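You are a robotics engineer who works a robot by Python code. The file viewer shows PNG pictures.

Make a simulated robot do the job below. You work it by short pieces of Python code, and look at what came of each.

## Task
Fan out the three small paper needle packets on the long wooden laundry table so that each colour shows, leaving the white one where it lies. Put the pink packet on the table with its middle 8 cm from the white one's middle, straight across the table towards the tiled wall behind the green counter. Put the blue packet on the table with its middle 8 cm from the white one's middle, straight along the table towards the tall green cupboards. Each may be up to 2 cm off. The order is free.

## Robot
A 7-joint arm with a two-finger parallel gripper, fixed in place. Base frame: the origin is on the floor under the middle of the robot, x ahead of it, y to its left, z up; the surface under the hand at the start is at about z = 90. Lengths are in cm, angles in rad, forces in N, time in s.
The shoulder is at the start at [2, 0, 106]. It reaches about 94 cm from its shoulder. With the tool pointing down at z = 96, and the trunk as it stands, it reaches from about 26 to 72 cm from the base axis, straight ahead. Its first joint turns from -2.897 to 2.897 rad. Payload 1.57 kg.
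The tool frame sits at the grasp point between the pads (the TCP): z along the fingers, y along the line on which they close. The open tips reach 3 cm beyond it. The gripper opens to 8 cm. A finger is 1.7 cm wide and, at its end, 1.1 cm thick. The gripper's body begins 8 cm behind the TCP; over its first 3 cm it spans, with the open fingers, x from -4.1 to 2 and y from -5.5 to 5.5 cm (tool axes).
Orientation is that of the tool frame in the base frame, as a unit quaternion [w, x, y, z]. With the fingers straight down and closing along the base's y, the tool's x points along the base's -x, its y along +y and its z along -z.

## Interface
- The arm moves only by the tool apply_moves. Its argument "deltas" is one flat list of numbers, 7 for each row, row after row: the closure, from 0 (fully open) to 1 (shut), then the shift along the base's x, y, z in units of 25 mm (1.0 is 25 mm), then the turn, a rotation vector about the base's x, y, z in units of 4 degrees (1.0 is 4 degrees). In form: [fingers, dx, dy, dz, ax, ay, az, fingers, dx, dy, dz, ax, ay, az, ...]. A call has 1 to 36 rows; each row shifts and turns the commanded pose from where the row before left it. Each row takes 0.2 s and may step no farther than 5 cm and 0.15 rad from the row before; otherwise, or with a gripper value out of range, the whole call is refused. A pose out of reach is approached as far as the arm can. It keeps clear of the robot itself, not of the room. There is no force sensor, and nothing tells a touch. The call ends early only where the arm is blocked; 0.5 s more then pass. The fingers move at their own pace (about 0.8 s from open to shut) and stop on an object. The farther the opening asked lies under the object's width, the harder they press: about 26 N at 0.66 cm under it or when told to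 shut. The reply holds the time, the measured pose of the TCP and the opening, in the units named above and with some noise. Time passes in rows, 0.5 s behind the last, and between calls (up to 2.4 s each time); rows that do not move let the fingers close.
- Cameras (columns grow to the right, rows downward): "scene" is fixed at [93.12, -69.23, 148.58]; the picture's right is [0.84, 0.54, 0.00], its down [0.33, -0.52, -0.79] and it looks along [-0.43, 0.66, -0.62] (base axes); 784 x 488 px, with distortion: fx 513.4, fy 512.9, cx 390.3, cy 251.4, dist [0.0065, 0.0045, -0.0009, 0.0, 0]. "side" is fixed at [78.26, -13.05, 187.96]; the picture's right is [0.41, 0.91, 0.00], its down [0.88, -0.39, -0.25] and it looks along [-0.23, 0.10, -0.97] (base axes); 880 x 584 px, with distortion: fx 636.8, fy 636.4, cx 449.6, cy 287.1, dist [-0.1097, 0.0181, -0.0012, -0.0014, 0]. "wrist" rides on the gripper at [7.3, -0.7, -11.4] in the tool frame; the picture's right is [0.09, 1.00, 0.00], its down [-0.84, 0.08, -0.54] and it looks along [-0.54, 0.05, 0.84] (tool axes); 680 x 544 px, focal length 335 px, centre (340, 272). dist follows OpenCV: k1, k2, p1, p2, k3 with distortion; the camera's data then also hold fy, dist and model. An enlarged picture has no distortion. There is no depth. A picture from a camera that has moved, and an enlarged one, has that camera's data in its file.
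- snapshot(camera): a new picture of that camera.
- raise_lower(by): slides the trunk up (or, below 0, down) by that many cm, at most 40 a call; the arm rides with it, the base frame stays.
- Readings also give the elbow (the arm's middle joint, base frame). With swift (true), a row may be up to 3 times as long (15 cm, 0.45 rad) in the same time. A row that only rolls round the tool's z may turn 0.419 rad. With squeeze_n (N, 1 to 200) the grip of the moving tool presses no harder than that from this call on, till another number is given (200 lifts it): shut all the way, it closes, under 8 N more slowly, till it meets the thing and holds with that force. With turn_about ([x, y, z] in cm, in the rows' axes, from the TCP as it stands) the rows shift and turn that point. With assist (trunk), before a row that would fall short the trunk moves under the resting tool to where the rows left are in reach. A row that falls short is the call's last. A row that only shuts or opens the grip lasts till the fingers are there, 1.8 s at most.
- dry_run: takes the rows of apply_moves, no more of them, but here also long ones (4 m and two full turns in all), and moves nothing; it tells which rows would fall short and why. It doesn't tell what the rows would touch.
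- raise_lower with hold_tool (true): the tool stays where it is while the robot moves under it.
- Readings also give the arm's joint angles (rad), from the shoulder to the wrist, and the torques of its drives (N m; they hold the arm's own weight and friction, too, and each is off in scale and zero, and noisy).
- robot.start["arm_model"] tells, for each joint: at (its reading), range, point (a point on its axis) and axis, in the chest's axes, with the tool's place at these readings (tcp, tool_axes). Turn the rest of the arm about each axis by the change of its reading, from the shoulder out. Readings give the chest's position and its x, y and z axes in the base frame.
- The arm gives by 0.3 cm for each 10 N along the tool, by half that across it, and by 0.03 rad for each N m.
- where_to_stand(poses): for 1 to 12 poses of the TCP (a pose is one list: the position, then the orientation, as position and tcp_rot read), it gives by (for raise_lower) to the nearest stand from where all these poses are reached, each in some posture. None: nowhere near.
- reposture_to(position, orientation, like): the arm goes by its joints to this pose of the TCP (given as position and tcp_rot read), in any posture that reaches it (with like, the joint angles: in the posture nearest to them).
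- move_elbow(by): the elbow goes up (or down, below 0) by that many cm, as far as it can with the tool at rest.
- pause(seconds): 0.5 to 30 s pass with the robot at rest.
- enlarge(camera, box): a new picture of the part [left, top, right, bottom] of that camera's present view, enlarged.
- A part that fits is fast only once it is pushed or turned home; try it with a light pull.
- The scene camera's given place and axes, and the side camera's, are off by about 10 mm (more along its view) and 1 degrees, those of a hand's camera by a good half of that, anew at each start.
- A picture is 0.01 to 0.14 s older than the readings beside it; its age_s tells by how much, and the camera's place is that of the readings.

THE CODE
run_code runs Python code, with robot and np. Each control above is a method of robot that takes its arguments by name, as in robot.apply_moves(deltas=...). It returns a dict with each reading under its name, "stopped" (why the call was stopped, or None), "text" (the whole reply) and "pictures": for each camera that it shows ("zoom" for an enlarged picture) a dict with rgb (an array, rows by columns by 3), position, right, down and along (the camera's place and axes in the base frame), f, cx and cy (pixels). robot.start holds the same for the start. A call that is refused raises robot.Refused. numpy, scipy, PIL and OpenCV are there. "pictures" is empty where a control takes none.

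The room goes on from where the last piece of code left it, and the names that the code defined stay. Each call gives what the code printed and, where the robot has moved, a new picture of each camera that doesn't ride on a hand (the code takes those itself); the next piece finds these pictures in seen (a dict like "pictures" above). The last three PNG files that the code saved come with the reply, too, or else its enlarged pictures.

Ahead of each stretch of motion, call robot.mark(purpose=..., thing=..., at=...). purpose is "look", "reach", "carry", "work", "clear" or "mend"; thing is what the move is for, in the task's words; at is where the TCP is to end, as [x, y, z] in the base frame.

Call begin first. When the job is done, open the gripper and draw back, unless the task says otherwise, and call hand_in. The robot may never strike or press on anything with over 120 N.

Request:
begin()

```text
The code runs in /workdir/runs/start0.
time_s: 0.0
position: [43.53, 27.17, 115.43]
tcp_rot: [0.0, 0.001, 1.0, 0.0]
finger_gap: 7.99
joint angles: [-0.532, 0.318, 0.063, 1.388, -0.019, 1.436, 0.595]
joint torques: [-0.6, -13.96, -0.07, -7.49, -0.22, -0.01, 0.02]
elbow: [14.5, 7.61, 139.16]
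trunk travel left (down, up): [-7.5, 4.0]
chest position: [0.11, 0.08, 106.05]
chest axes: [[1.0, 0.0, 0.0], [0.0, 1.0, 0.0], [0.0, 0.0, 1.0]]
at 0 s; pictures: scene, side
```

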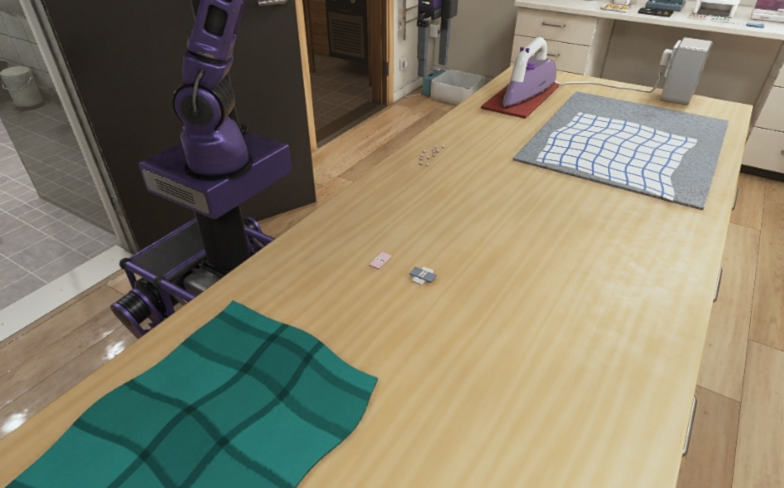

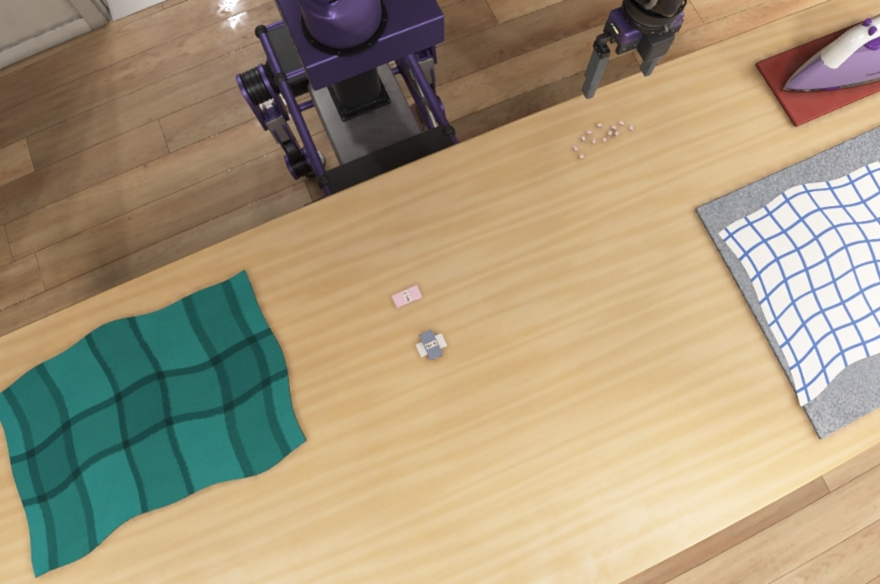

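```python
from PIL import Image
print(robot.start.keys())
print(robot.start['arm_model'])
for k,v in robot.start['pictures'].items():
    print(k,{a:b for a,b in v.items() if a!='rgb'})
w=robot.snapshot(camera='wrist')
print(w['text'])
Image.fromarray(w['pictures']['wrist']['rgb']).save('w0.png')
z1=robot.enlarge(camera='side',box=[370,270,480,380])
Image.fromarray(z1['pictures']['zoom']['rgb']).save('z1.png')
z2=robot.enlarge(camera='scene',box=[350,230,460,305])
Image.fromarray(z2['pictures']['zoom']['rgb']).save('z2.png')
print({a:b for a,b in z1['pictures']['zoom'].items() if a!='rgb'})
```

```text
dict_keys(['stopped', 'text', 'time_s', 'position', 'tcp_rot', 'finger_gap', 'joint angles', 'joint torques', 'elbow', 'trunk travel left (down, up)', 'chest position', 'chest axes', 'pictures', 'arm_model'])
{'at': [-0.53233, 0.31713, 0.06283, 1.38823, -0.01972, 1.43676, 0.59498], 'range': [[-2.86234, 2.86234], [-1.46608, 2.05949], [-2.56563, 2.56563], [0.03491, 2.56563], [-2.86234, 2.86234], [-2.00713, 2.00713], [-3.00197, 3.00197]], 'point': [[2.0, 0.0, -15.0], [2.0, 0.0, 0.0], [4.9, 1.71, 10.26], [14.5, 7.63, 33.08], [24.13, 14.05, 35.16], [43.67, 27.27, 31.98], [43.67, 27.27, 24.98]], 'axis': [[0.0, 0.0, -1.0], [-0.5076, 0.8616, 0.0], [0.2687, 0.1583, 0.9501], [-0.558, 0.8296, 0.0196], [0.8209, 0.5552, -0.1336], [-0.5603, 0.8283, 0.0], [0.0001, 0.0001, -1.0]], 'slides': [False, False, False, False, False, False, False], 'tcp': [43.67, 27.27, 9.48], 'tool_axes': [[-1.0, 0.0003, -0.0001], [0.0003, 1.0, 0.0001], [0.0001, 0.0001, -1.0]]}
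scene {'position': array([ 93.12, -69.23, 148.58]), 'right': array([0.8411, 0.5409, 0.    ]), 'down': array([ 0.3331, -0.5179, -0.788 ]), 'along': array([-0.4262,  0.6627, -0.6157]), 'f': 513.4, 'cx': 390.3, 'cy': 251.4, 'fy': 512.9, 'dist': array([ 0.0065,  0.0045, -0.0009,  0.    ,  0.    ]), 'model': 'radial', 'age_s': 0.082}
wrist {'position': array([ 36.35,  26.46, 126.96]), 'right': array([-0.0918,  0.9958,  0.    ]), 'down': array([0.8368, 0.0771, 0.542 ]), 'along': array([ 0.5397,  0.0497, -0.8403]), 'f': 334.6, 'cx': 340.0, 'cy': 272.0, 'age_s': 0.025}
side {'position': array([ 78.26, -13.05, 187.96]), 'right': array([0.4077, 0.9131, 0.    ]), 'down': array([ 0.8835, -0.3945, -0.2524]), 'along': array([-0.2305,  0.1029, -0.9676]), 'f': 636.8, 'cx': 449.6, 'cy': 287.1, 'fy': 636.4, 'dist': array([-0.1097,  0.0181, -0.0012, -0.0014,  0.    ]), 'model': 'radial', 'age_s': 0.063}
taken
{'position': array([ 78.26, -13.05, 187.96]), 'right': array([0.4077, 0.9131, 0.    ]), 'down': array([ 0.8835, -0.3945, -0.2524]), 'along': array([-0.2305,  0.1029, -0.9676]), 'f': 3345.3, 'cx': 569.6, 'cy': 89.7, 'age_s': 0.063}
at 0 s; pictures: w0.png, z1.png, z2.png
```

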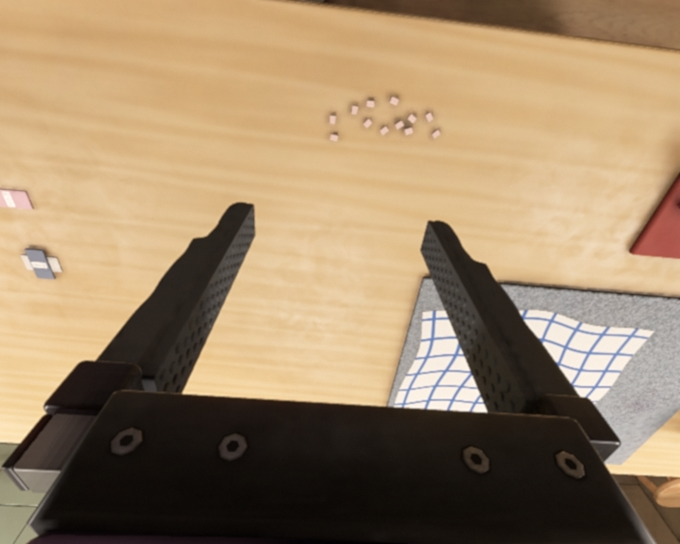

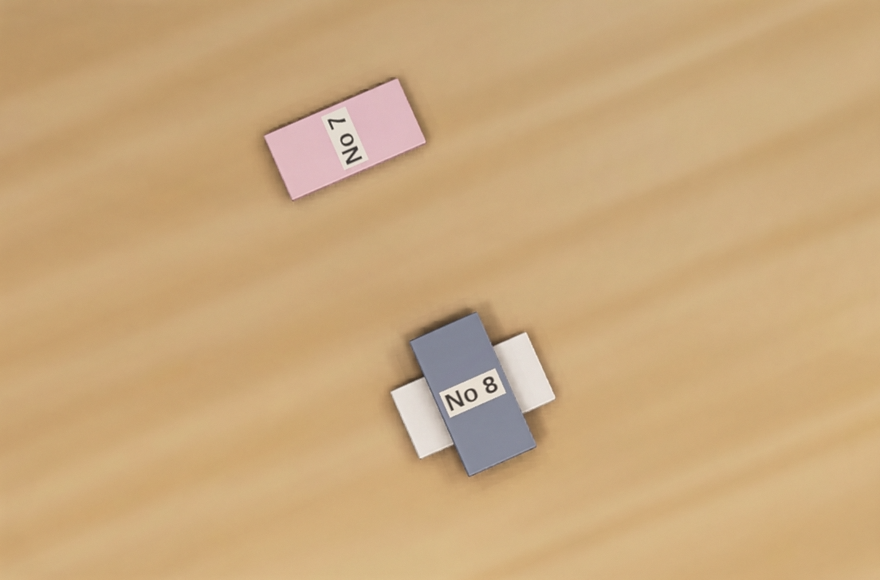

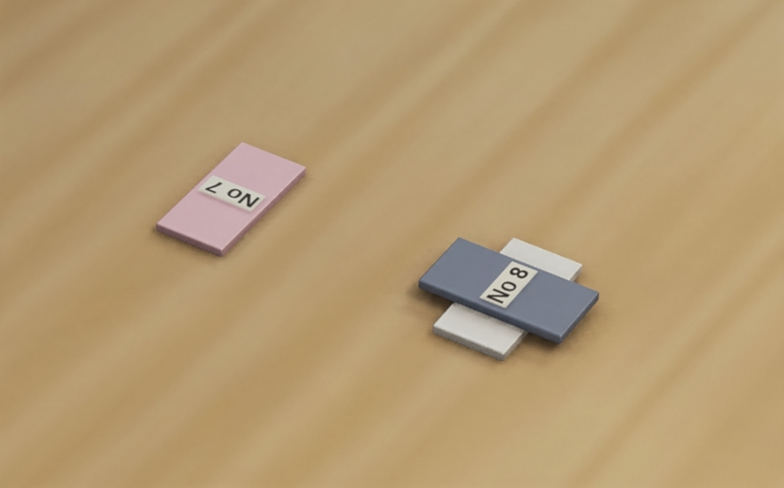

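```python
z=robot.enlarge(camera='wrist',box=[0,420,150,544]); Image.fromarray(z['pictures']['zoom']['rgb']).save('a.png')
z=robot.enlarge(camera='wrist',box=[530,420,680,544]); Image.fromarray(z['pictures']['zoom']['rgb']).save('b.png')
z=robot.enlarge(camera='scene',box=[400,0,784,240]); Image.fromarray(z['pictures']['zoom']['rgb']).save('c.png')
```

```text
at 0 s; pictures: a.png, b.png, c.png
```

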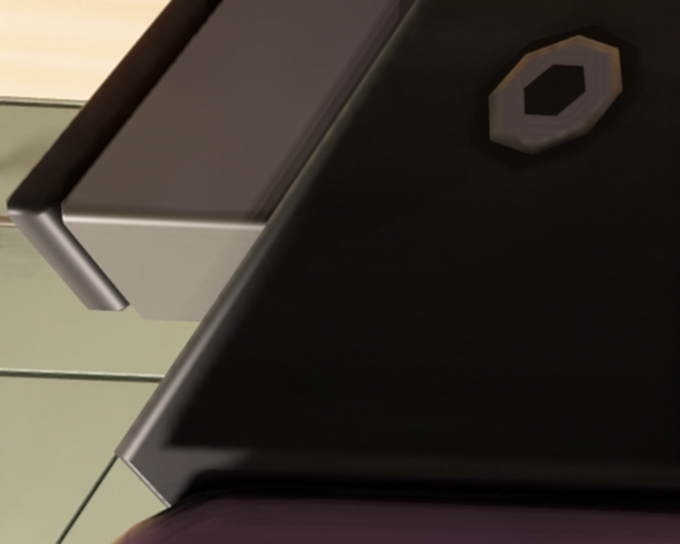

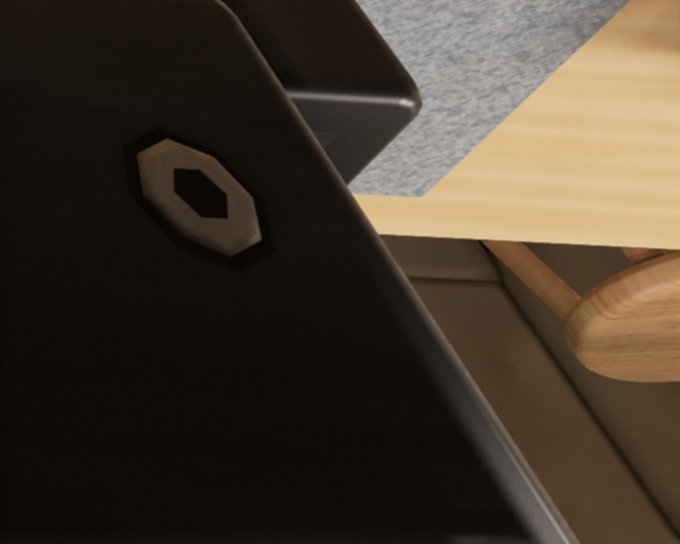

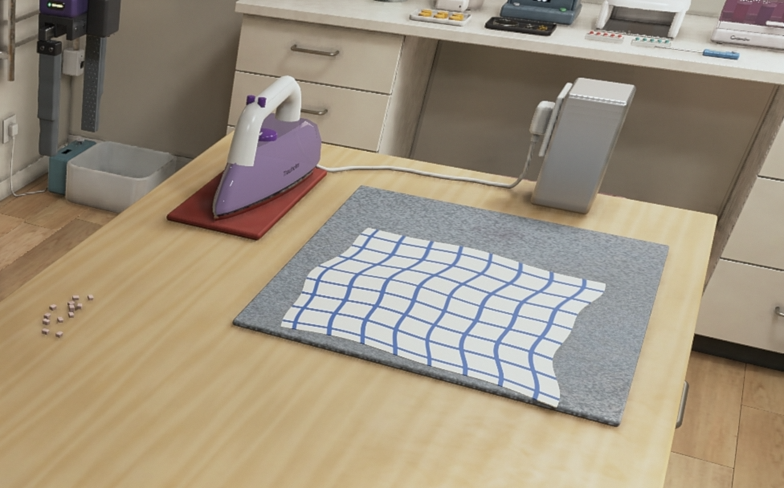

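```python
z=robot.enlarge(camera='scene',box=[0,0,400,250]); Image.fromarray(z['pictures']['zoom']['rgb']).save('d.png')
z=robot.enlarge(camera='side',box=[0,0,300,200]); Image.fromarray(z['pictures']['zoom']['rgb']).save('e.png')
z=robot.enlarge(camera='side',box=[580,384,880,584]); Image.fromarray(z['pictures']['zoom']['rgb']).save('f.png')
```

```text
at 0 s; pictures: d.png, e.png, f.png
```

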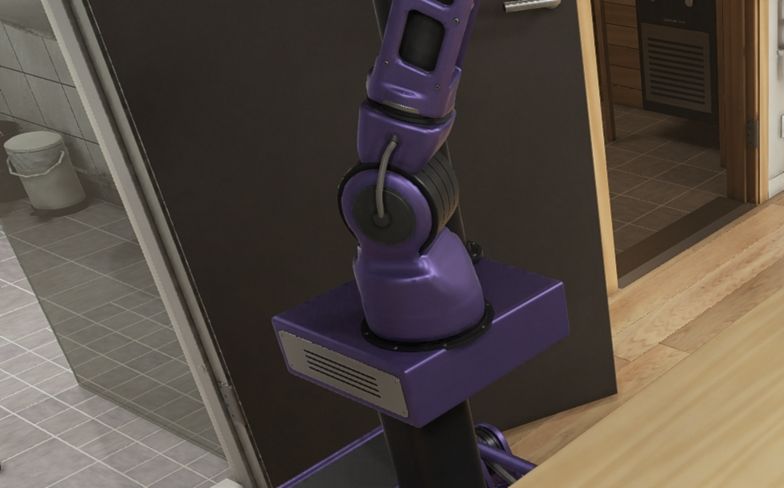

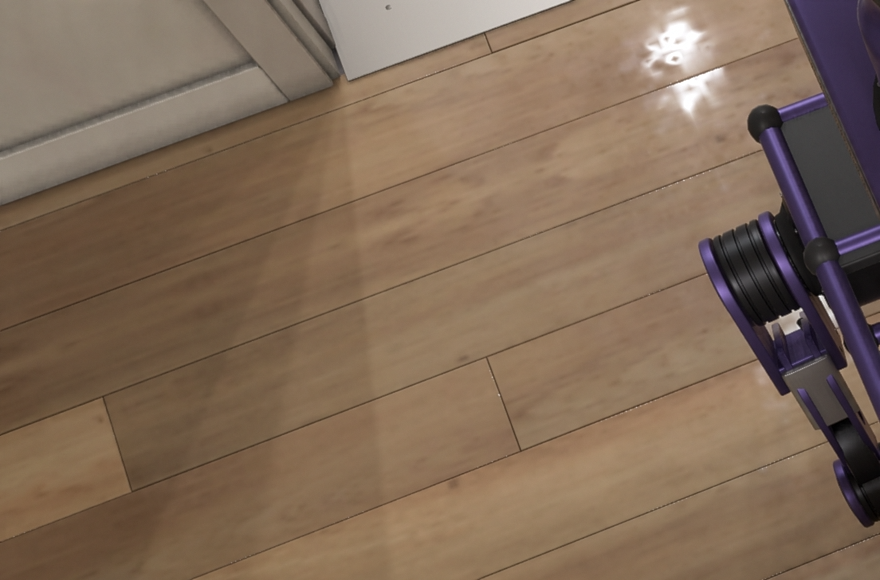

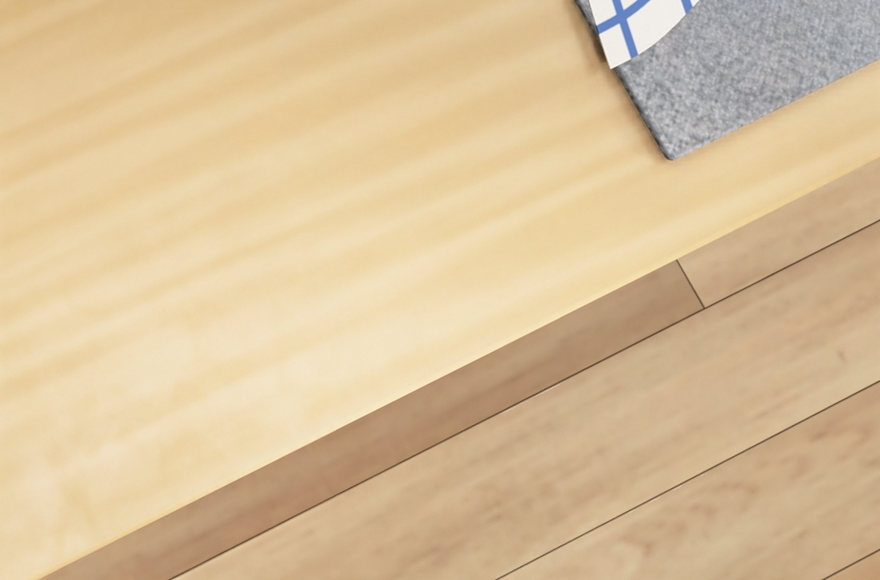

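```python
import cv2
def ray(c,u,v):
    fy=c.get('fy',c['f'])
    if 'dist' in c:
        K=np.array([[c['f'],0,c['cx']],[0,fy,c['cy']],[0,0,1]])
        x,y=cv2.undistortPoints(np.array([[[u,v]]],float),K,np.array(c['dist']))[0,0]
    else:
        x,y=(u-c['cx'])/c['f'],(v-c['cy'])/fy
    d=np.array(c['along'])+x*np.array(c['right'])+y*np.array(c['down'])
    return np.array(c['position'],float),d/np.linalg.norm(d)
def onz(c,u,v,z):
    o,d=ray(c,u,v); return o+d*(z-o[2])/d[2]
def tri(rs):
    A=np.zeros((3,3));b=np.zeros(3)
    for o,d in rs:
        M=np.eye(3)-np.outer(d,d);A+=M;b+=M@o
    p=np.linalg.solve(A,b)
    return p,[np.linalg.norm(np.cross(p-o,d)) for o,d in rs]
def proj(c,p):
    q=np.array(p)-c['position']; z=q@c['along']
    return np.array([c['cx']+c['f']*(q@c['right'])/z,c['cy']+c['f']*(q@c['down'])/z])
np.set_printoptions(precision=2,suppress=True)
c1=z1['pictures']['zoom'];c2=z2['pictures']['zoom'];cw=w['pictures']['wrist']
side={'pink':[(264,135),(398,78),(426,142),(292,199)],'blue':[(410,341),(476,312),(536,446),(471,476)],'white':[(390,392),(526,332),(555,398),(420,458)]}
scene={'pink':[(157,225),(243,142),(306,167),(222,250)],'blue':[(419,283),(458,237),(599,292),(561,338)],'white':[(433,325),(514,238),(582,264),(504,353)]}
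for k in side:
    P=[]
    for a,b in zip(side[k],scene[k]):
        p,e=tri([ray(c1,*a),ray(c2,*b)]);P.append(p)
        print(k,p,np.array(e),onz(c1,*a,90.3),onz(c2,*b,90.3))
    P=np.array(P);print(' mid',P.mean(0),[np.linalg.norm(P[i]-P[(i+1)%4]).round(2) for i in range(4)])
print('wrist',onz(cw,40,264,90.6),onz(cw,11,199,90.3))
S=robot.start['pictures']
print('edges side',[onz(S['side'],*p,90) for p in [(0,337),(325,197),(800,13),(625,583),(879,438)]])
print('edges scene',[onz(S['scene'],*p,90) for p in [(0,440),(275,240),(510,67),(752,106),(676,487)]])
print('edges wrist',[onz(cw,*p,90) for p in [(280,0),(679,50),(0,442),(679,477)]])
z=robot.enlarge(camera='wrist',box=[0,170,140,290]); Image.fromarray(z['pictures']['zoom']['rgb']).save('a.png'); cwz=z['pictures']['zoom']
z=robot.enlarge(camera='wrist',box=[200,170,480,290]); Image.fromarray(z['pictures']['zoom']['rgb']).save('b.png'); cwf=z['pictures']['zoom']
z=robot.enlarge(camera='side',box=[560,0,700,110]); Image.fromarray(z['pictures']['zoom']['rgb']).save('c.png'); csf=z['pictures']['zoom']
```

```text
pink [ 52.16 -11.8   90.4 ] [0.43 0.43] [ 52.53 -11.63  90.3 ] [ 51.64 -11.78  90.3 ]
pink [52.13 -7.43 90.38] [0.47 0.47] [52.55 -7.25 90.3 ] [51.58 -7.43 90.3 ]
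pink [54.28 -7.46 90.42] [0.49 0.49] [54.72 -7.27 90.3 ] [53.7  -7.42 90.3 ]
pink [ 54.32 -11.8   90.49] [0.45 0.45] [ 54.7  -11.62  90.3 ] [ 53.73 -11.71  90.3 ]
 mid [53.22 -9.63 90.42] [np.float64(4.37), np.float64(2.16), np.float64(4.35), np.float64(2.16)]
blue [ 59.69 -10.31  90.71] [0.5 0.5] [ 60.09 -10.11  90.3 ] [58.94 -9.99 90.3 ]
blue [59.68 -8.19 90.81] [0.53 0.53] [60.08 -7.98 90.3 ] [58.84 -7.76 90.3 ]
blue [64.02 -8.19 90.87] [0.55 0.55] [64.46 -7.97 90.3 ] [63.18 -7.71 90.3 ]
blue [ 64.04 -10.27  90.81] [0.55 0.55] [ 64.49 -10.07  90.3 ] [63.24 -9.88 90.3 ]
 mid [61.86 -9.24 90.8 ] [np.float64(2.11), np.float64(4.35), np.float64(2.09), np.float64(4.36)]
white [ 60.82 -11.44  90.6 ] [0.51 0.51] [ 61.25 -11.25  90.3 ] [ 60.14 -11.26  90.3 ]
white [60.78 -7.06 90.49] [0.52 0.52] [61.24 -6.87 90.3 ] [60.15 -6.97 90.3 ]
white [62.91 -7.09 90.55] [0.54 0.54] [63.39 -6.88 90.3 ] [62.24 -6.93 90.3 ]
white [ 62.96 -11.41  90.62] [0.52 0.52] [ 63.4  -11.22  90.3 ] [ 62.27 -11.21  90.3 ]
 mid [61.87 -9.25 90.57] [np.float64(4.38), np.float64(2.14), np.float64(4.33), np.float64(2.14)]
wrist [62.   -9.55 90.6 ] [53.46 -9.73 90.3 ]
edges side [array([ 32.62, -73.58,  90.  ]), array([ 32.38, -15.21,  90.  ]), array([32.9 , 80.57, 90.  ]), array([106.31,   2.57,  90.  ]), array([105.41,  49.54,  90.  ])]
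edges scene [array([ 32.23, -65.06,  90.  ]), array([ 32.17, -15.1 ,  90.  ]), array([ 31.57, 102.12,  90.  ]), array([103.42, 107.32,  90.  ]), array([104.68, -25.73,  90.  ])]
edges wrist [array([32.77, 20.93, 90.  ]), array([33.01, 57.49, 90.  ]), array([105.58, -33.93,  90.  ]), array([106.12, 106.88,  90.  ])]
at 0 s; pictures: a.png, b.png, c.png
```

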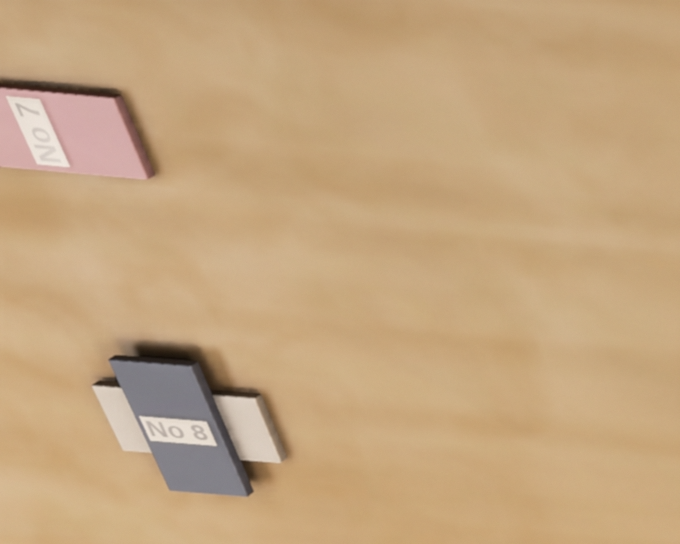

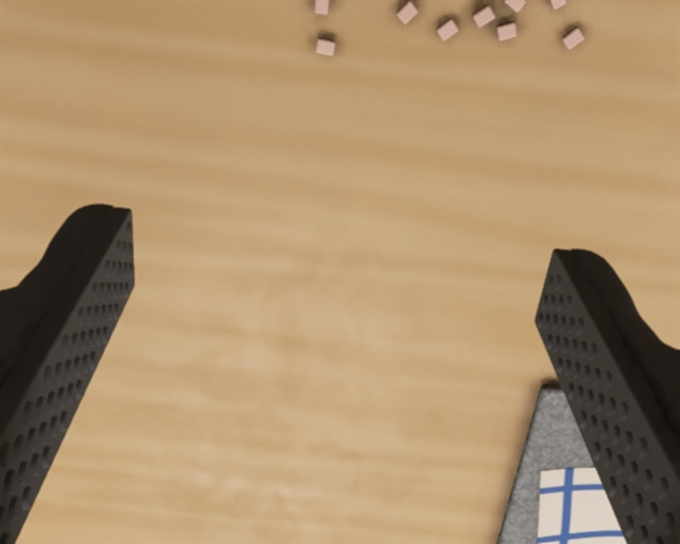

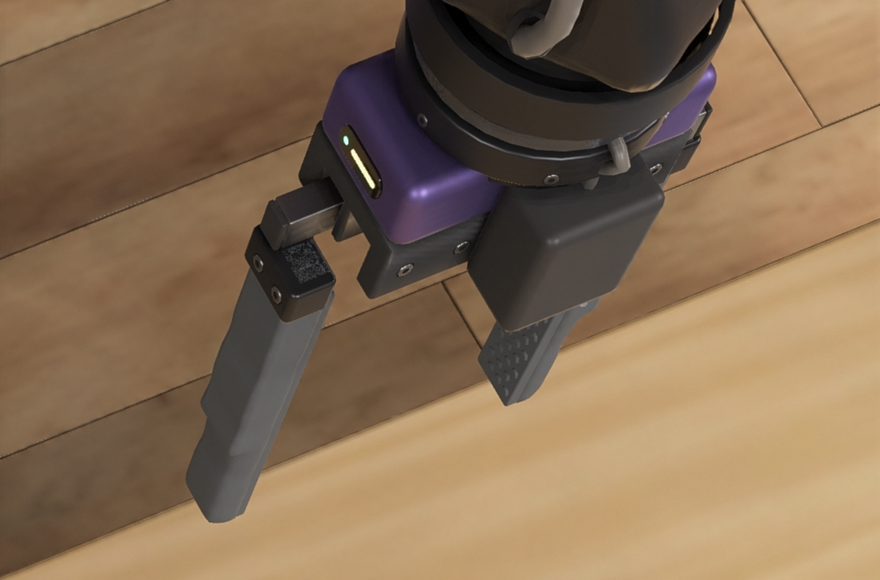

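```python
from scipy.spatial.transform import Rotation as R, Slerp
from scipy.interpolate import CubicSpline, PchipInterpolator
def q2R(q): return R.from_quat([q[1],q[2],q[3],q[0]])
def R2q(r):
    x,y,z,w_=r.as_quat(); return [w_,x,y,z]
R0=R.from_matrix(np.diag([-1,1,-1.]))
def ori(yaw,tilt=0): return R.from_euler('z',yaw,degrees=True)*R.from_euler('y',-tilt,degrees=True)*R0
cmd={'p':np.array(robot.start['position'],float),'r':q2R(robot.start['tcp_rot']),'g':0.0}
def rows_from(ps,rs,gs,p0=None,r0=None):
    p=cmd['p'] if p0 is None else p0; r=cmd['r'] if r0 is None else r0
    out=[]
    for pp,rr,g in zip(ps,rs,gs):
        out+= [float(g)]+list((np.array(pp)-p)/2.5)+list(np.degrees((rr*r.inv()).as_rotvec())/4)
        p=np.array(pp,float);r=rr
    return [float(x) for x in out]
def ease(n):
    t=np.arange(1,n+1)/n
    return 0.5*t+0.5*(0.5-0.5*np.cos(np.pi*t))
def seg(p1,r1,g1,n):
    s=ease(n); sl=Slerp([0,1],R.concatenate([cmd['r'],r1]))
    return [cmd['p']+(np.array(p1)-cmd['p'])*a for a in s],[sl(min(a,1)) for a in s],[g1]*n
def go(ps,rs,gs,**kw):
    d=rows_from(ps,rs,gs)
    o=robot.apply_moves(deltas=d,**kw)
    cmd['p']=np.array(ps[-1],float);cmd['r']=rs[-1];cmd['g']=gs[-1]
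    print(o['text']); return o
Rg=ori(-90)
print(Rg.as_matrix(), ori(-90,35).as_matrix())
ps=[(48,9,112),(53.3,-9.6,98),(53.3,-9.6,93),(53.3,-9.6,97),(69.9,-9.3,97),(69.9,-9.3,93),(69.9,-9.3,97),(61.9,-9.3,97),(61.9,-9.3,93),(61.9,-17.3,96),(61.9,-17.3,93),(56,-17.3,110)]
rs=[ori(-75,32)]+[Rg]*11
print(robot.dry_run(deltas=rows_from(ps,rs,[0.4]*12))['text'])
```

```text
[[-0.  1.  0.]
 [ 1.  0.  0.]
 [ 0.  0. -1.]] [[-0.    1.    0.  ]
 [ 0.82  0.   -0.57]
 [-0.57 -0.   -0.82]]
every row is in reach
at 0 s; pictures: scene, side
```

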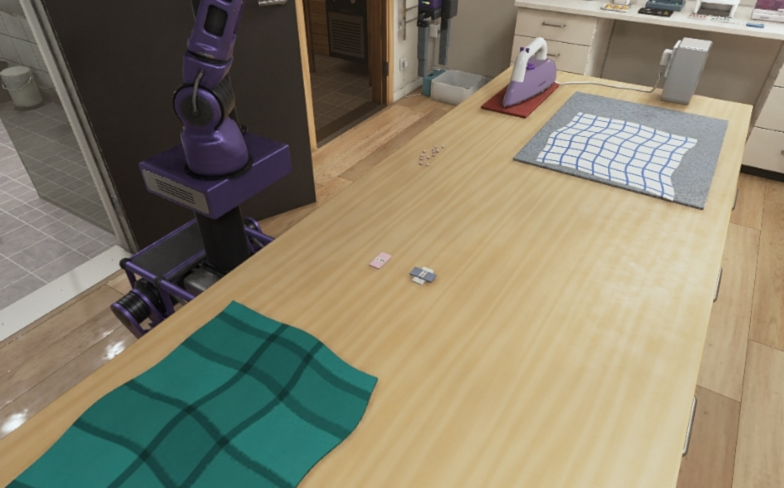

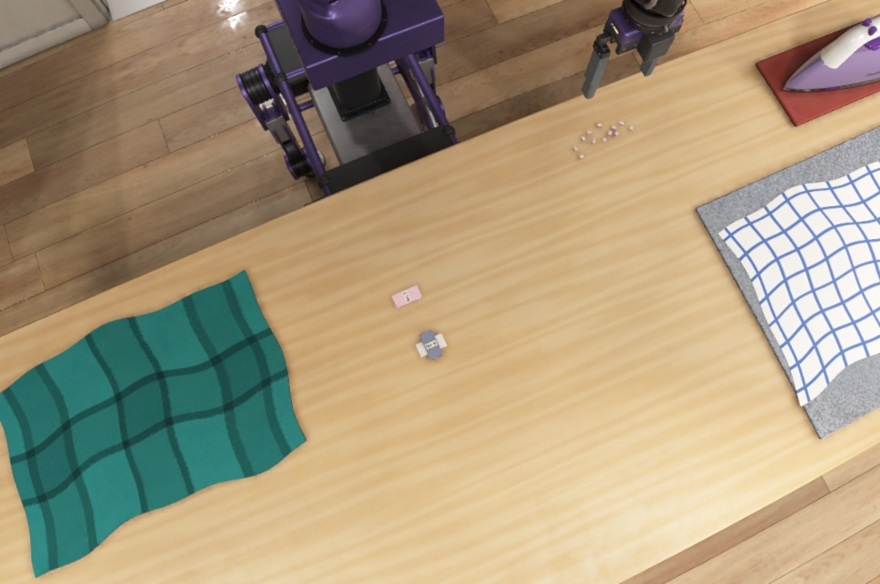

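```python
z=robot.enlarge(camera='scene',box=[390,0,500,80]); Image.fromarray(z['pictures']['zoom']['rgb']).save('a.png'); ccf=z['pictures']['zoom']
robot.mark(purpose='look',thing='tall green cupboards and green counter, on the way to the pink packet',at=[48,9,112])
o=go(*seg((48,9,112),ori(-65,32),0.4,12))
w1=robot.snapshot(camera='wrist'); cw1=w1['pictures']['wrist']
Image.fromarray(cw1['rgb'][::-1,::-1]).save('w1.png')
```

```text
time_s: 2.9
position: [48.1, 9.0, 112.17]
tcp_rot: [0.231, 0.515, 0.812, -0.148]
finger_gap: 4.78
joint angles: [-0.614, 0.229, -0.197, 1.709, -0.545, 1.248, 1.74]
joint torques: [-0.49, -12.46, -0.79, -7.11, -0.79, 0.13, -0.03]
elbow: [11.96, 6.19, 140.44]
joints allow a turn about the tool's z of: [1.222, -4.887]
trunk travel left (down, up): [-7.5, 4.0]
chest position: [0.1, 0.08, 106.05]
chest axes: [[1.0, 0.0, 0.0001], [0.0, 1.0, 0.0], [-0.0001, 0.0, 1.0]]
at 3 s; pictures: scene, side, a.png, w1.png
```

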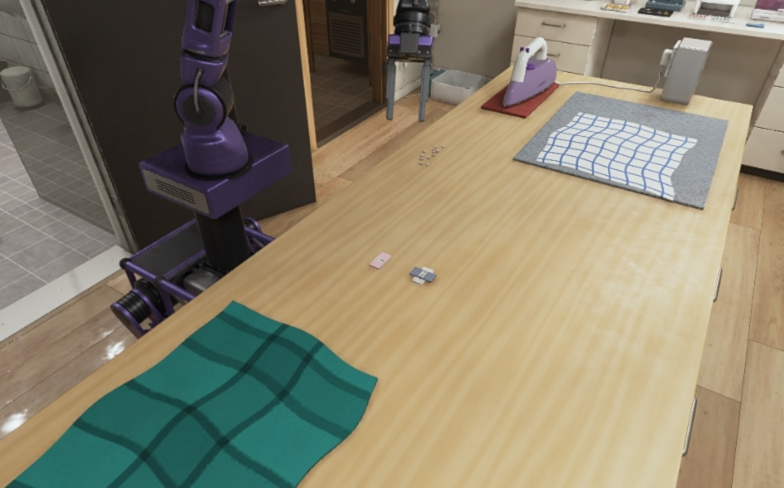

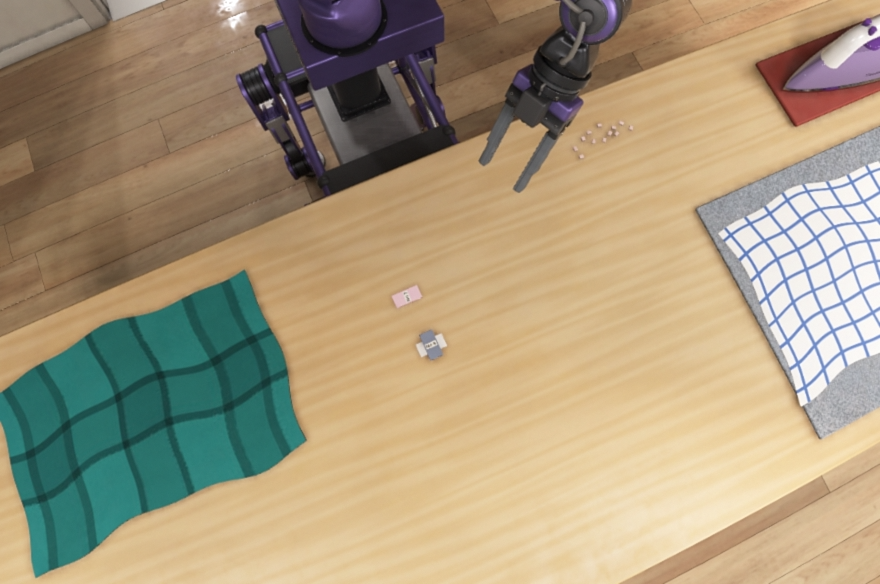

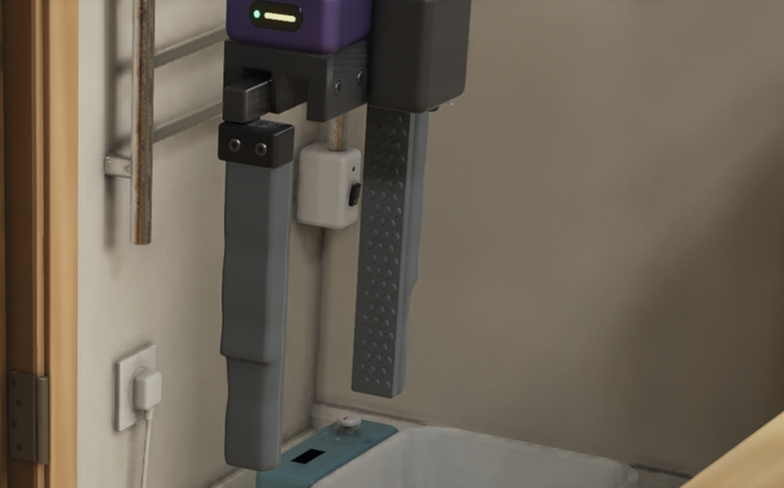

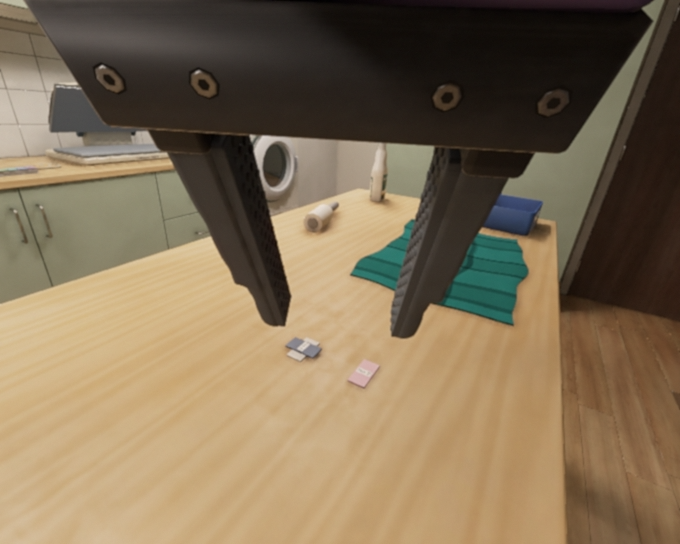

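```python
z=robot.enlarge(camera='wrist',box=[285,135,410,235]); Image.fromarray(z['pictures']['zoom']['rgb']).save('a.png'); cwz1=z['pictures']['zoom']
st1=z
robot.mark(purpose='reach',thing='pink packet',at=[53.4,-9.7,96])
# curved path: arrives from above
n=11; s=ease(n); p0=cmd['p'].copy(); p2=np.array([53.4,-9.7,96.0]); p1=np.array([53.0,-8.5,105.])
ps=[(1-a)**2*p0+2*a*(1-a)*p1+a*a*p2 for a in s]
sl=Slerp([0,1],R.concatenate([cmd['r'],Rg])); rs=[sl(min(1,a*1.15)) for a in s]
o=go(ps,rs,[0.45]*n)
w2=robot.snapshot(camera='wrist'); cw2=w2['pictures']['wrist']
Image.fromarray(cw2['rgb']).save('w2.png')
```

```text
time_s: 5.5
position: [53.63, -9.35, 95.98]
tcp_rot: [-0.003, 0.707, 0.708, -0.001]
finger_gap: 4.41
joint angles: [0.003, 0.552, -0.244, 1.623, 0.154, 0.993, 1.271]
joint torques: [-0.96, -17.05, -1.27, -6.48, -0.21, -0.07, 0.02]
elbow: [23.57, -0.89, 134.75]
joints allow a turn about the tool's z of: [2.269, -5.061]
trunk travel left (down, up): [-7.5, 4.0]
chest position: [0.11, 0.08, 106.05]
chest axes: [[1.0, 0.0, 0.0], [0.0, 1.0, -0.0001], [0.0, 0.0001, 1.0]]
at 5 s; pictures: scene, side, a.png, w2.png
```

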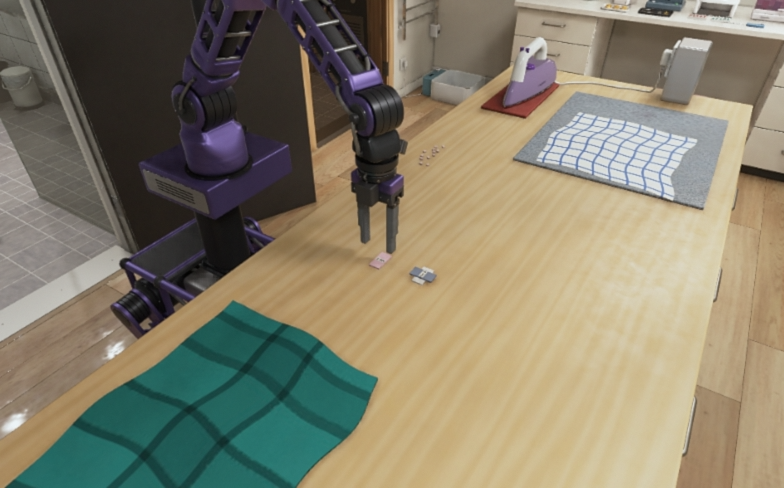

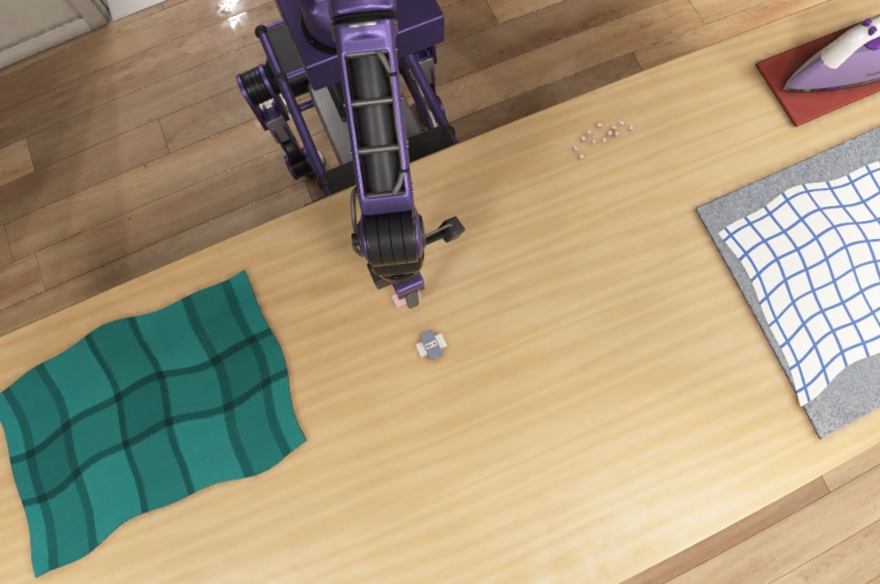

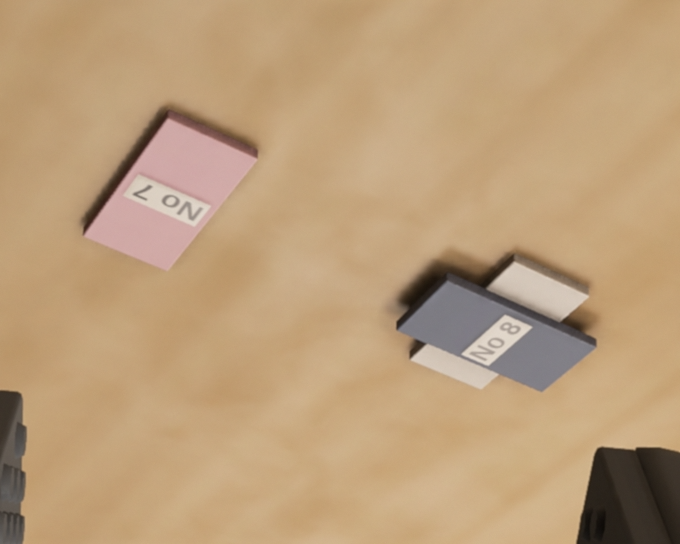

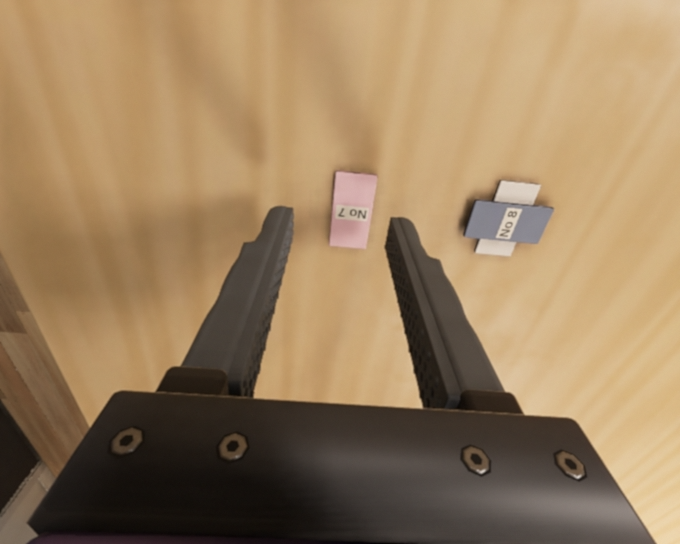

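```python
z=robot.enlarge(camera='wrist',box=[265,150,425,278]); Image.fromarray(z['pictures']['zoom']['rgb']).save('a.png'); cwz2=z['pictures']['zoom']
z=robot.enlarge(camera='wrist',box=[445,165,575,269]); Image.fromarray(z['pictures']['zoom']['rgb']).save('b.png'); cwz3=z['pictures']['zoom']
z=robot.enlarge(camera='scene',box=[335,215,455,295]); Image.fromarray(z['pictures']['zoom']['rgb']).save('c.png'); ccz2=z['pictures']['zoom']
print(z.keys())
for c in (cwz,cwf,cwz1,cw1,cw2,cwz2,cwz3): print({a:b for a,b in c.items() if a!='rgb'})
for i in range(3):
    s_=robot.snapshot(camera='wrist'); print(s_['pictures']['wrist']['position'],s_['pictures']['wrist']['along'].tolist())
```

```text
dict_keys(['stopped', 'text', '6.10 times; it has an f, cx and cy of its own', 'pictures'])
{'position': array([ 36.35,  26.46, 126.96]), 'right': array([-0.09,  1.  ,  0.  ]), 'down': array([0.84, 0.08, 0.54]), 'along': array([ 0.54,  0.05, -0.84]), 'f': 1517.0, 'cx': 1541.3, 'cy': 462.4, 'age_s': 0.025}
{'position': array([ 36.35,  26.46, 126.96]), 'right': array([-0.09,  1.  ,  0.  ]), 'down': array([0.84, 0.08, 0.54]), 'along': array([ 0.54,  0.05, -0.84]), 'f': 812.7, 'cx': 340.0, 'cy': 374.0, 'age_s': 0.025}
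{'position': array([ 42.2 ,  19.66, 118.01]), 'right': array([ 0.87,  0.5 , -0.05]), 'down': array([ 0.25, -0.35,  0.9 ]), 'along': array([ 0.43, -0.8 , -0.43]), 'f': 1820.4, 'cx': 299.2, 'cy': 745.3, 'age_s': 0.024}
{'position': array([ 42.2 ,  19.66, 118.01]), 'right': array([ 0.87,  0.5 , -0.05]), 'down': array([ 0.25, -0.35,  0.9 ]), 'along': array([ 0.43, -0.8 , -0.43]), 'f': 334.6, 'cx': 340.0, 'cy': 272.0, 'age_s': 0.024}
{'position': array([ 52.94,  -2.28, 107.52]), 'right': array([ 1.  ,  0.09, -0.  ]), 'down': array([ 0.08, -0.84,  0.54]), 'along': array([ 0.05, -0.54, -0.84]), 'f': 334.6, 'cx': 340.0, 'cy': 272.0, 'age_s': 0.018}
{'position': array([ 52.94,  -2.28, 107.52]), 'right': array([ 1.  ,  0.09, -0.  ]), 'down': array([ 0.08, -0.84,  0.54]), 'along': array([ 0.05, -0.54, -0.84]), 'f': 1422.2, 'cx': 318.8, 'cy': 518.5, 'age_s': 0.018}
{'position': array([ 52.94,  -2.28, 107.52]), 'right': array([ 1.  ,  0.09, -0.  ]), 'down': array([ 0.08, -0.84,  0.54]), 'along': array([ 0.05, -0.54, -0.84]), 'f': 1750.4, 'cx': -549.2, 'cy': 559.7, 'age_s': 0.018}
[ 52.94  -2.28 107.52] [0.0466, -0.5366, -0.8426]
[ 52.94  -2.28 107.52] [0.0466, -0.5366, -0.8426]
[ 52.94  -2.28 107.52] [0.0466, -0.5366, -0.8426]
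at 5 s; pictures: a.png, b.png, c.png
```

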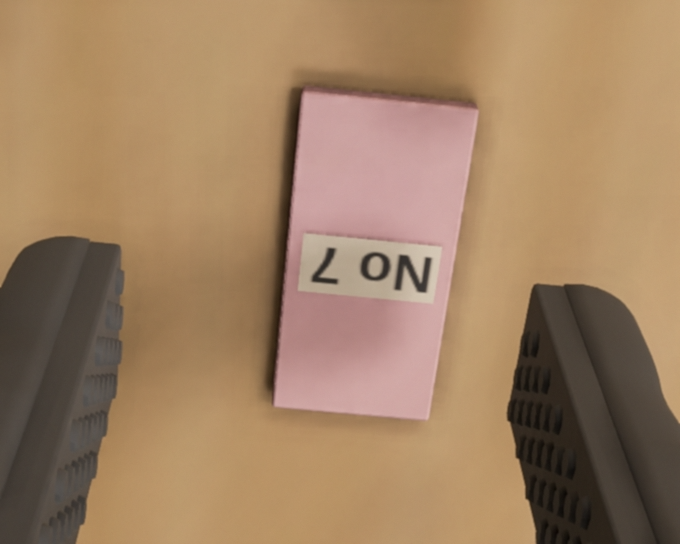

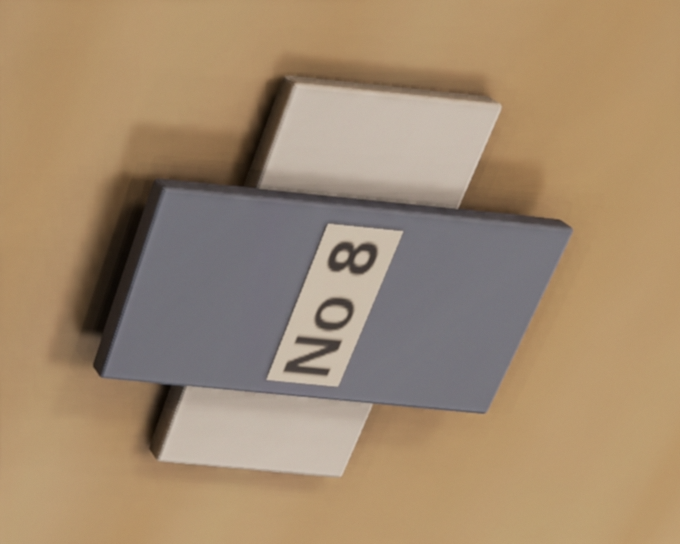

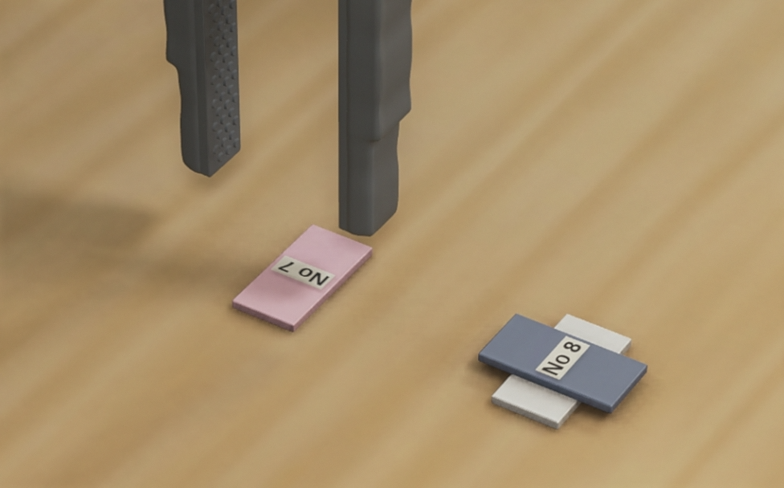

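```python
from scipy.optimize import least_squares
poses=[(np.array(robot.start['position'],float),q2R(robot.start['tcp_rot']),7.99),
       (np.array([48.1,9.0,112.17]),q2R([0.231,0.515,0.812,-0.148]),4.78),
       (np.array(o['position'],float),q2R(o['tcp_rot']),4.41)]
obs=[] # (camname, cam, poseidx, kind, key, uv)
order=[(-1,-1),(-1,1),(1,1),(1,-1)]
for k in side:
    for s_,a,b in zip(order,side[k],scene[k]):
        obs+= [('side',c1,0,k,s_,a),('scene',c2,0,k,s_,b)]
def add(cn,c,pi,k,d):
    for s_,uv in d.items(): obs.append((cn,c,pi,k,s_,uv))
add('wrist',cwz,0,'pink',{(-1,1):(119,97),(1,1):(150,178)})
add('wrist',cwz,0,'blue',{(-1,-1):(109,360),(-1,1):(193,364),(1,1):(248,495),(1,-1):(169,490)})
add('wrist',cwz,0,'white',{(-1,-1):(92,385),(-1,1):(257,395),(1,1):(282,461),(1,-1):(122,450)})
add('wrist',cwf,0,'f',{(1,-1):(131,209),(-1,-1):(134,286),(1,1):(555,250),(-1,1):(535,320)})
add('wrist',cwz1,1,'pink',{(-1,1):(169,117),(1,1):(257,157),(1,-1):(168,270),(-1,-1):(84,235)})
add('wrist',cwz1,1,'blue',{(-1,1):(449,281),(1,1):(596,346),(1,-1):(542,391),(-1,-1):(397,329)})
add('wrist',cwz1,1,'white',{(-1,1):(515,261),(1,1):(588,295),(1,-1):(482,389),(-1,-1):(410,359)})
add('wrist',cwz2,2,'pink',{(-1,1):(303,92),(1,1):(478,108),(1,-1):(429,419),(-1,-1):(274,406)})
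add('wrist',cwz2,2,'f',{(1,-1):(120,245),(1,1):(533,285)})
add('wrist',cwz3,2,'blue',{(-1,1):(162,187),(1,1):(572,228),(1,-1):(487,413),(-1,-1):(102,377)})
add('wrist',cwz3,2,'white',{(-1,1):(294,82),(1,1):(501,104),(1,-1):(342,476),(-1,-1):(158,459)})
add('scene',ccz2,2,'f',{(-1,-1):(210,177),(1,-1):(240,150),(-1,1):(339,229)})
add('scene',ccf,0,'f',{(1,1):(352,391),(-1,1):(393,398)})
add('side',csf,0,'f',{(1,1):(478,358),(-1,1):(507,405)})
def unpack(x):
    return dict(scene=x[0:6],side=x[6:12],wrist=x[12:18],pink=x[18:21],blue=x[21:24],white=x[24:27],L=x[27],W=x[28],t=x[29],zt=x[30],tip=x[31],fw=x[32],go=x[33],dp=x[34:].reshape(-1,6))
def tool(P,i):
    p,r,g=poses[i]; d=P['dp'][i]
    return p+d[:3],R.from_rotvec(d[3:])*r,g
def cam(P,cn,c,i):
    A=np.array([c['right'],c['down'],c['along']]).T; pos=np.array(c['position'],float); d=P[cn]
    if cn=='wrist':
        p,r,g=poses[i]; pl=r.inv().apply(pos-p)+d[:3]; Al=R.from_rotvec(d[3:]).as_matrix()@r.inv().as_matrix()@A
        p2,r2,_=tool(P,i); pos=p2+r2.apply(pl); A=r2.as_matrix()@Al
    else:
        pos=pos+d[:3]; A=R.from_rotvec(d[3:]).as_matrix()@A
    c2_=dict(c); c2_.update(position=pos,right=A[:,0],down=A[:,1],along=A[:,2]); return c2_
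def pt(P,k,s_,i):
    if k=='f':
        p,r,g=tool(P,i); return p+r.apply([s_[0]*P['fw'],s_[1]*(g/2+P['go']),P['tip']])
    a,b=(P['L'],P['W']) if k=='blue' else (P['W'],P['L'])
    x,y,th=P[k]; v=R.from_euler('z',th).apply([s_[0]*a/2,s_[1]*b/2,0])
    return np.array([x,y,P['zt']+P['t']*(2 if k=='blue' else 1)])+v
def res(x):
    P=unpack(x); r=[]
    for cn,c,i,k,s_,uv in obs:
        r+=list((proj(cam(P,cn,c,i),pt(P,k,s_,i))-uv)/2.0)
    for cn,sp,sr in(('scene',1,.017),('side',1,.017),('wrist',.5,.01)):
        r+=list(P[cn][:3]/sp)+list(P[cn][3:]/sr)
    for d in P['dp']: r+=list(d[:3]/0.06)+list(d[3:]/0.003)
    r+=[(P['tip']-3)/0.1,(P['fw']-.85)/.1,P['go']/.1]
    return np.array(r)
x0=np.r_[np.zeros(18),53.3,-9.6,0,61.9,-9.3,0,61.9,-9.3,0,4.35,2.13,.3,90,3,.85,0,np.zeros(18)]
sol=least_squares(res,x0,loss='soft_l1'); P=unpack(sol.x)
np.set_printoptions(precision=3,suppress=True)
for k,v in P.items(): print(k,v)
cov=np.linalg.inv(sol.jac.T@sol.jac); print('sd',np.sqrt(np.diag(cov))[18:34])
rr=res(sol.x)[:2*len(obs)].reshape(-1,2)*2; print('rms',rr.std(), [(obs[i][0],obs[i][2:5],rr[i]) for i in np.argsort(-np.abs(rr).max(1))[:5]])
p,r,g=tool(P,2); print('tip clearance',p[2]-P['tip']-P['zt'])
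```

```text
scene [ 2.013 -0.937  0.062  0.004  0.004 -0.003]
side [-0.105 -0.247 -0.291  0.001 -0.006  0.003]
wrist [-0.301 -0.057 -0.112 -0.003  0.002 -0.011]
pink [54.235 -9.636  0.006]
blue [62.886 -9.234  0.005]
white [62.879 -9.22   0.006]
L 4.3397011571496735
W 2.1485616040145787
t 0.2847596982178208
zt 89.96417349198632
tip 2.989724418944813
fw 0.7932641455499643
go 0.07835765005071739
dp [[ 0.03  -0.009 -0.001 -0.    -0.     0.003]
 [-0.001  0.011  0.003  0.001 -0.001 -0.   ]
 [-0.034  0.002 -0.001  0.     0.001  0.   ]]
sd [0.068 0.065 0.005 0.079 0.075 0.005 0.079 0.075 0.005 0.019 0.013 0.026
 0.117 0.093 0.017 0.02 ]
rms 0.8365503593208574 [('wrist', (0, 'f', (1, 1)), array([-2.571,  1.473])), ('wrist', (0, 'pink', (-1, 1)), array([-2.349,  0.512])), ('wrist', (0, 'white', (-1, 1)), array([-1.736,  2.299])), ('wrist', (0, 'f', (-1, 1)), array([-1.484,  2.274])), ('side', (0, 'blue', (1, -1)), array([-2.231, -0.043]))]
tip clearance 3.0252590137798876
at 5 s; pictures: none, as the robot has not moved
```

```python
ps=[(54.2,-9.6,93),(54.2,-9.6,96),(70.9,-9.2,96),(70.9,-9.2,93),(70.9,-9.2,96.5),(62.9,-9.2,96)]
print(robot.dry_run(deltas=rows_from(ps,[Rg]*6,[0.4]*6))['text'])
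robot.mark(purpose='reach',thing='pink packet',at=[54.2,-9.6,93.05])
ps=[(53.75,-9.75,95.3),(54.05,-9.8,94.4),(54.1,-9.8,93.7),(54.1,-9.8,93.3),(54.1,-9.8,93.1)]
o=go(ps,[Rg]*5,[0.45]*5)
z=robot.enlarge(camera='wrist',box=[265,150,425,278]); Image.fromarray(z['pictures']['zoom']['rgb']).save('a.png'); cwz4=z['pictures']['zoom']
z=robot.enlarge(camera='scene',box=[335,215,455,295]); Image.fromarray(z['pictures']['zoom']['rgb']).save('c.png'); ccz4=z['pictures']['zoom']
```

```text
every row is in reach
time_s: 6.7
position: [54.3, -9.65, 93.04]
tcp_rot: [-0.002, 0.706, 0.708, 0.0]
finger_gap: 4.41
joint angles: [0.012, 0.606, -0.236, 1.623, 0.168, 0.937, 1.262]
joint torques: [-0.22, -17.0, -1.28, -6.67, -0.17, 0.0, 0.0]
elbow: [25.61, -1.24, 133.5]
joints allow a turn about the tool's z of: [2.269, -5.061]
trunk travel left (down, up): [-7.5, 4.0]
chest position: [0.12, 0.08, 106.05]
chest axes: [[1.0, 0.0, -0.0001], [0.0, 1.0, 0.0], [0.0001, 0.0, 1.0]]
at 7 s; pictures: scene, side, a.png, c.png
```

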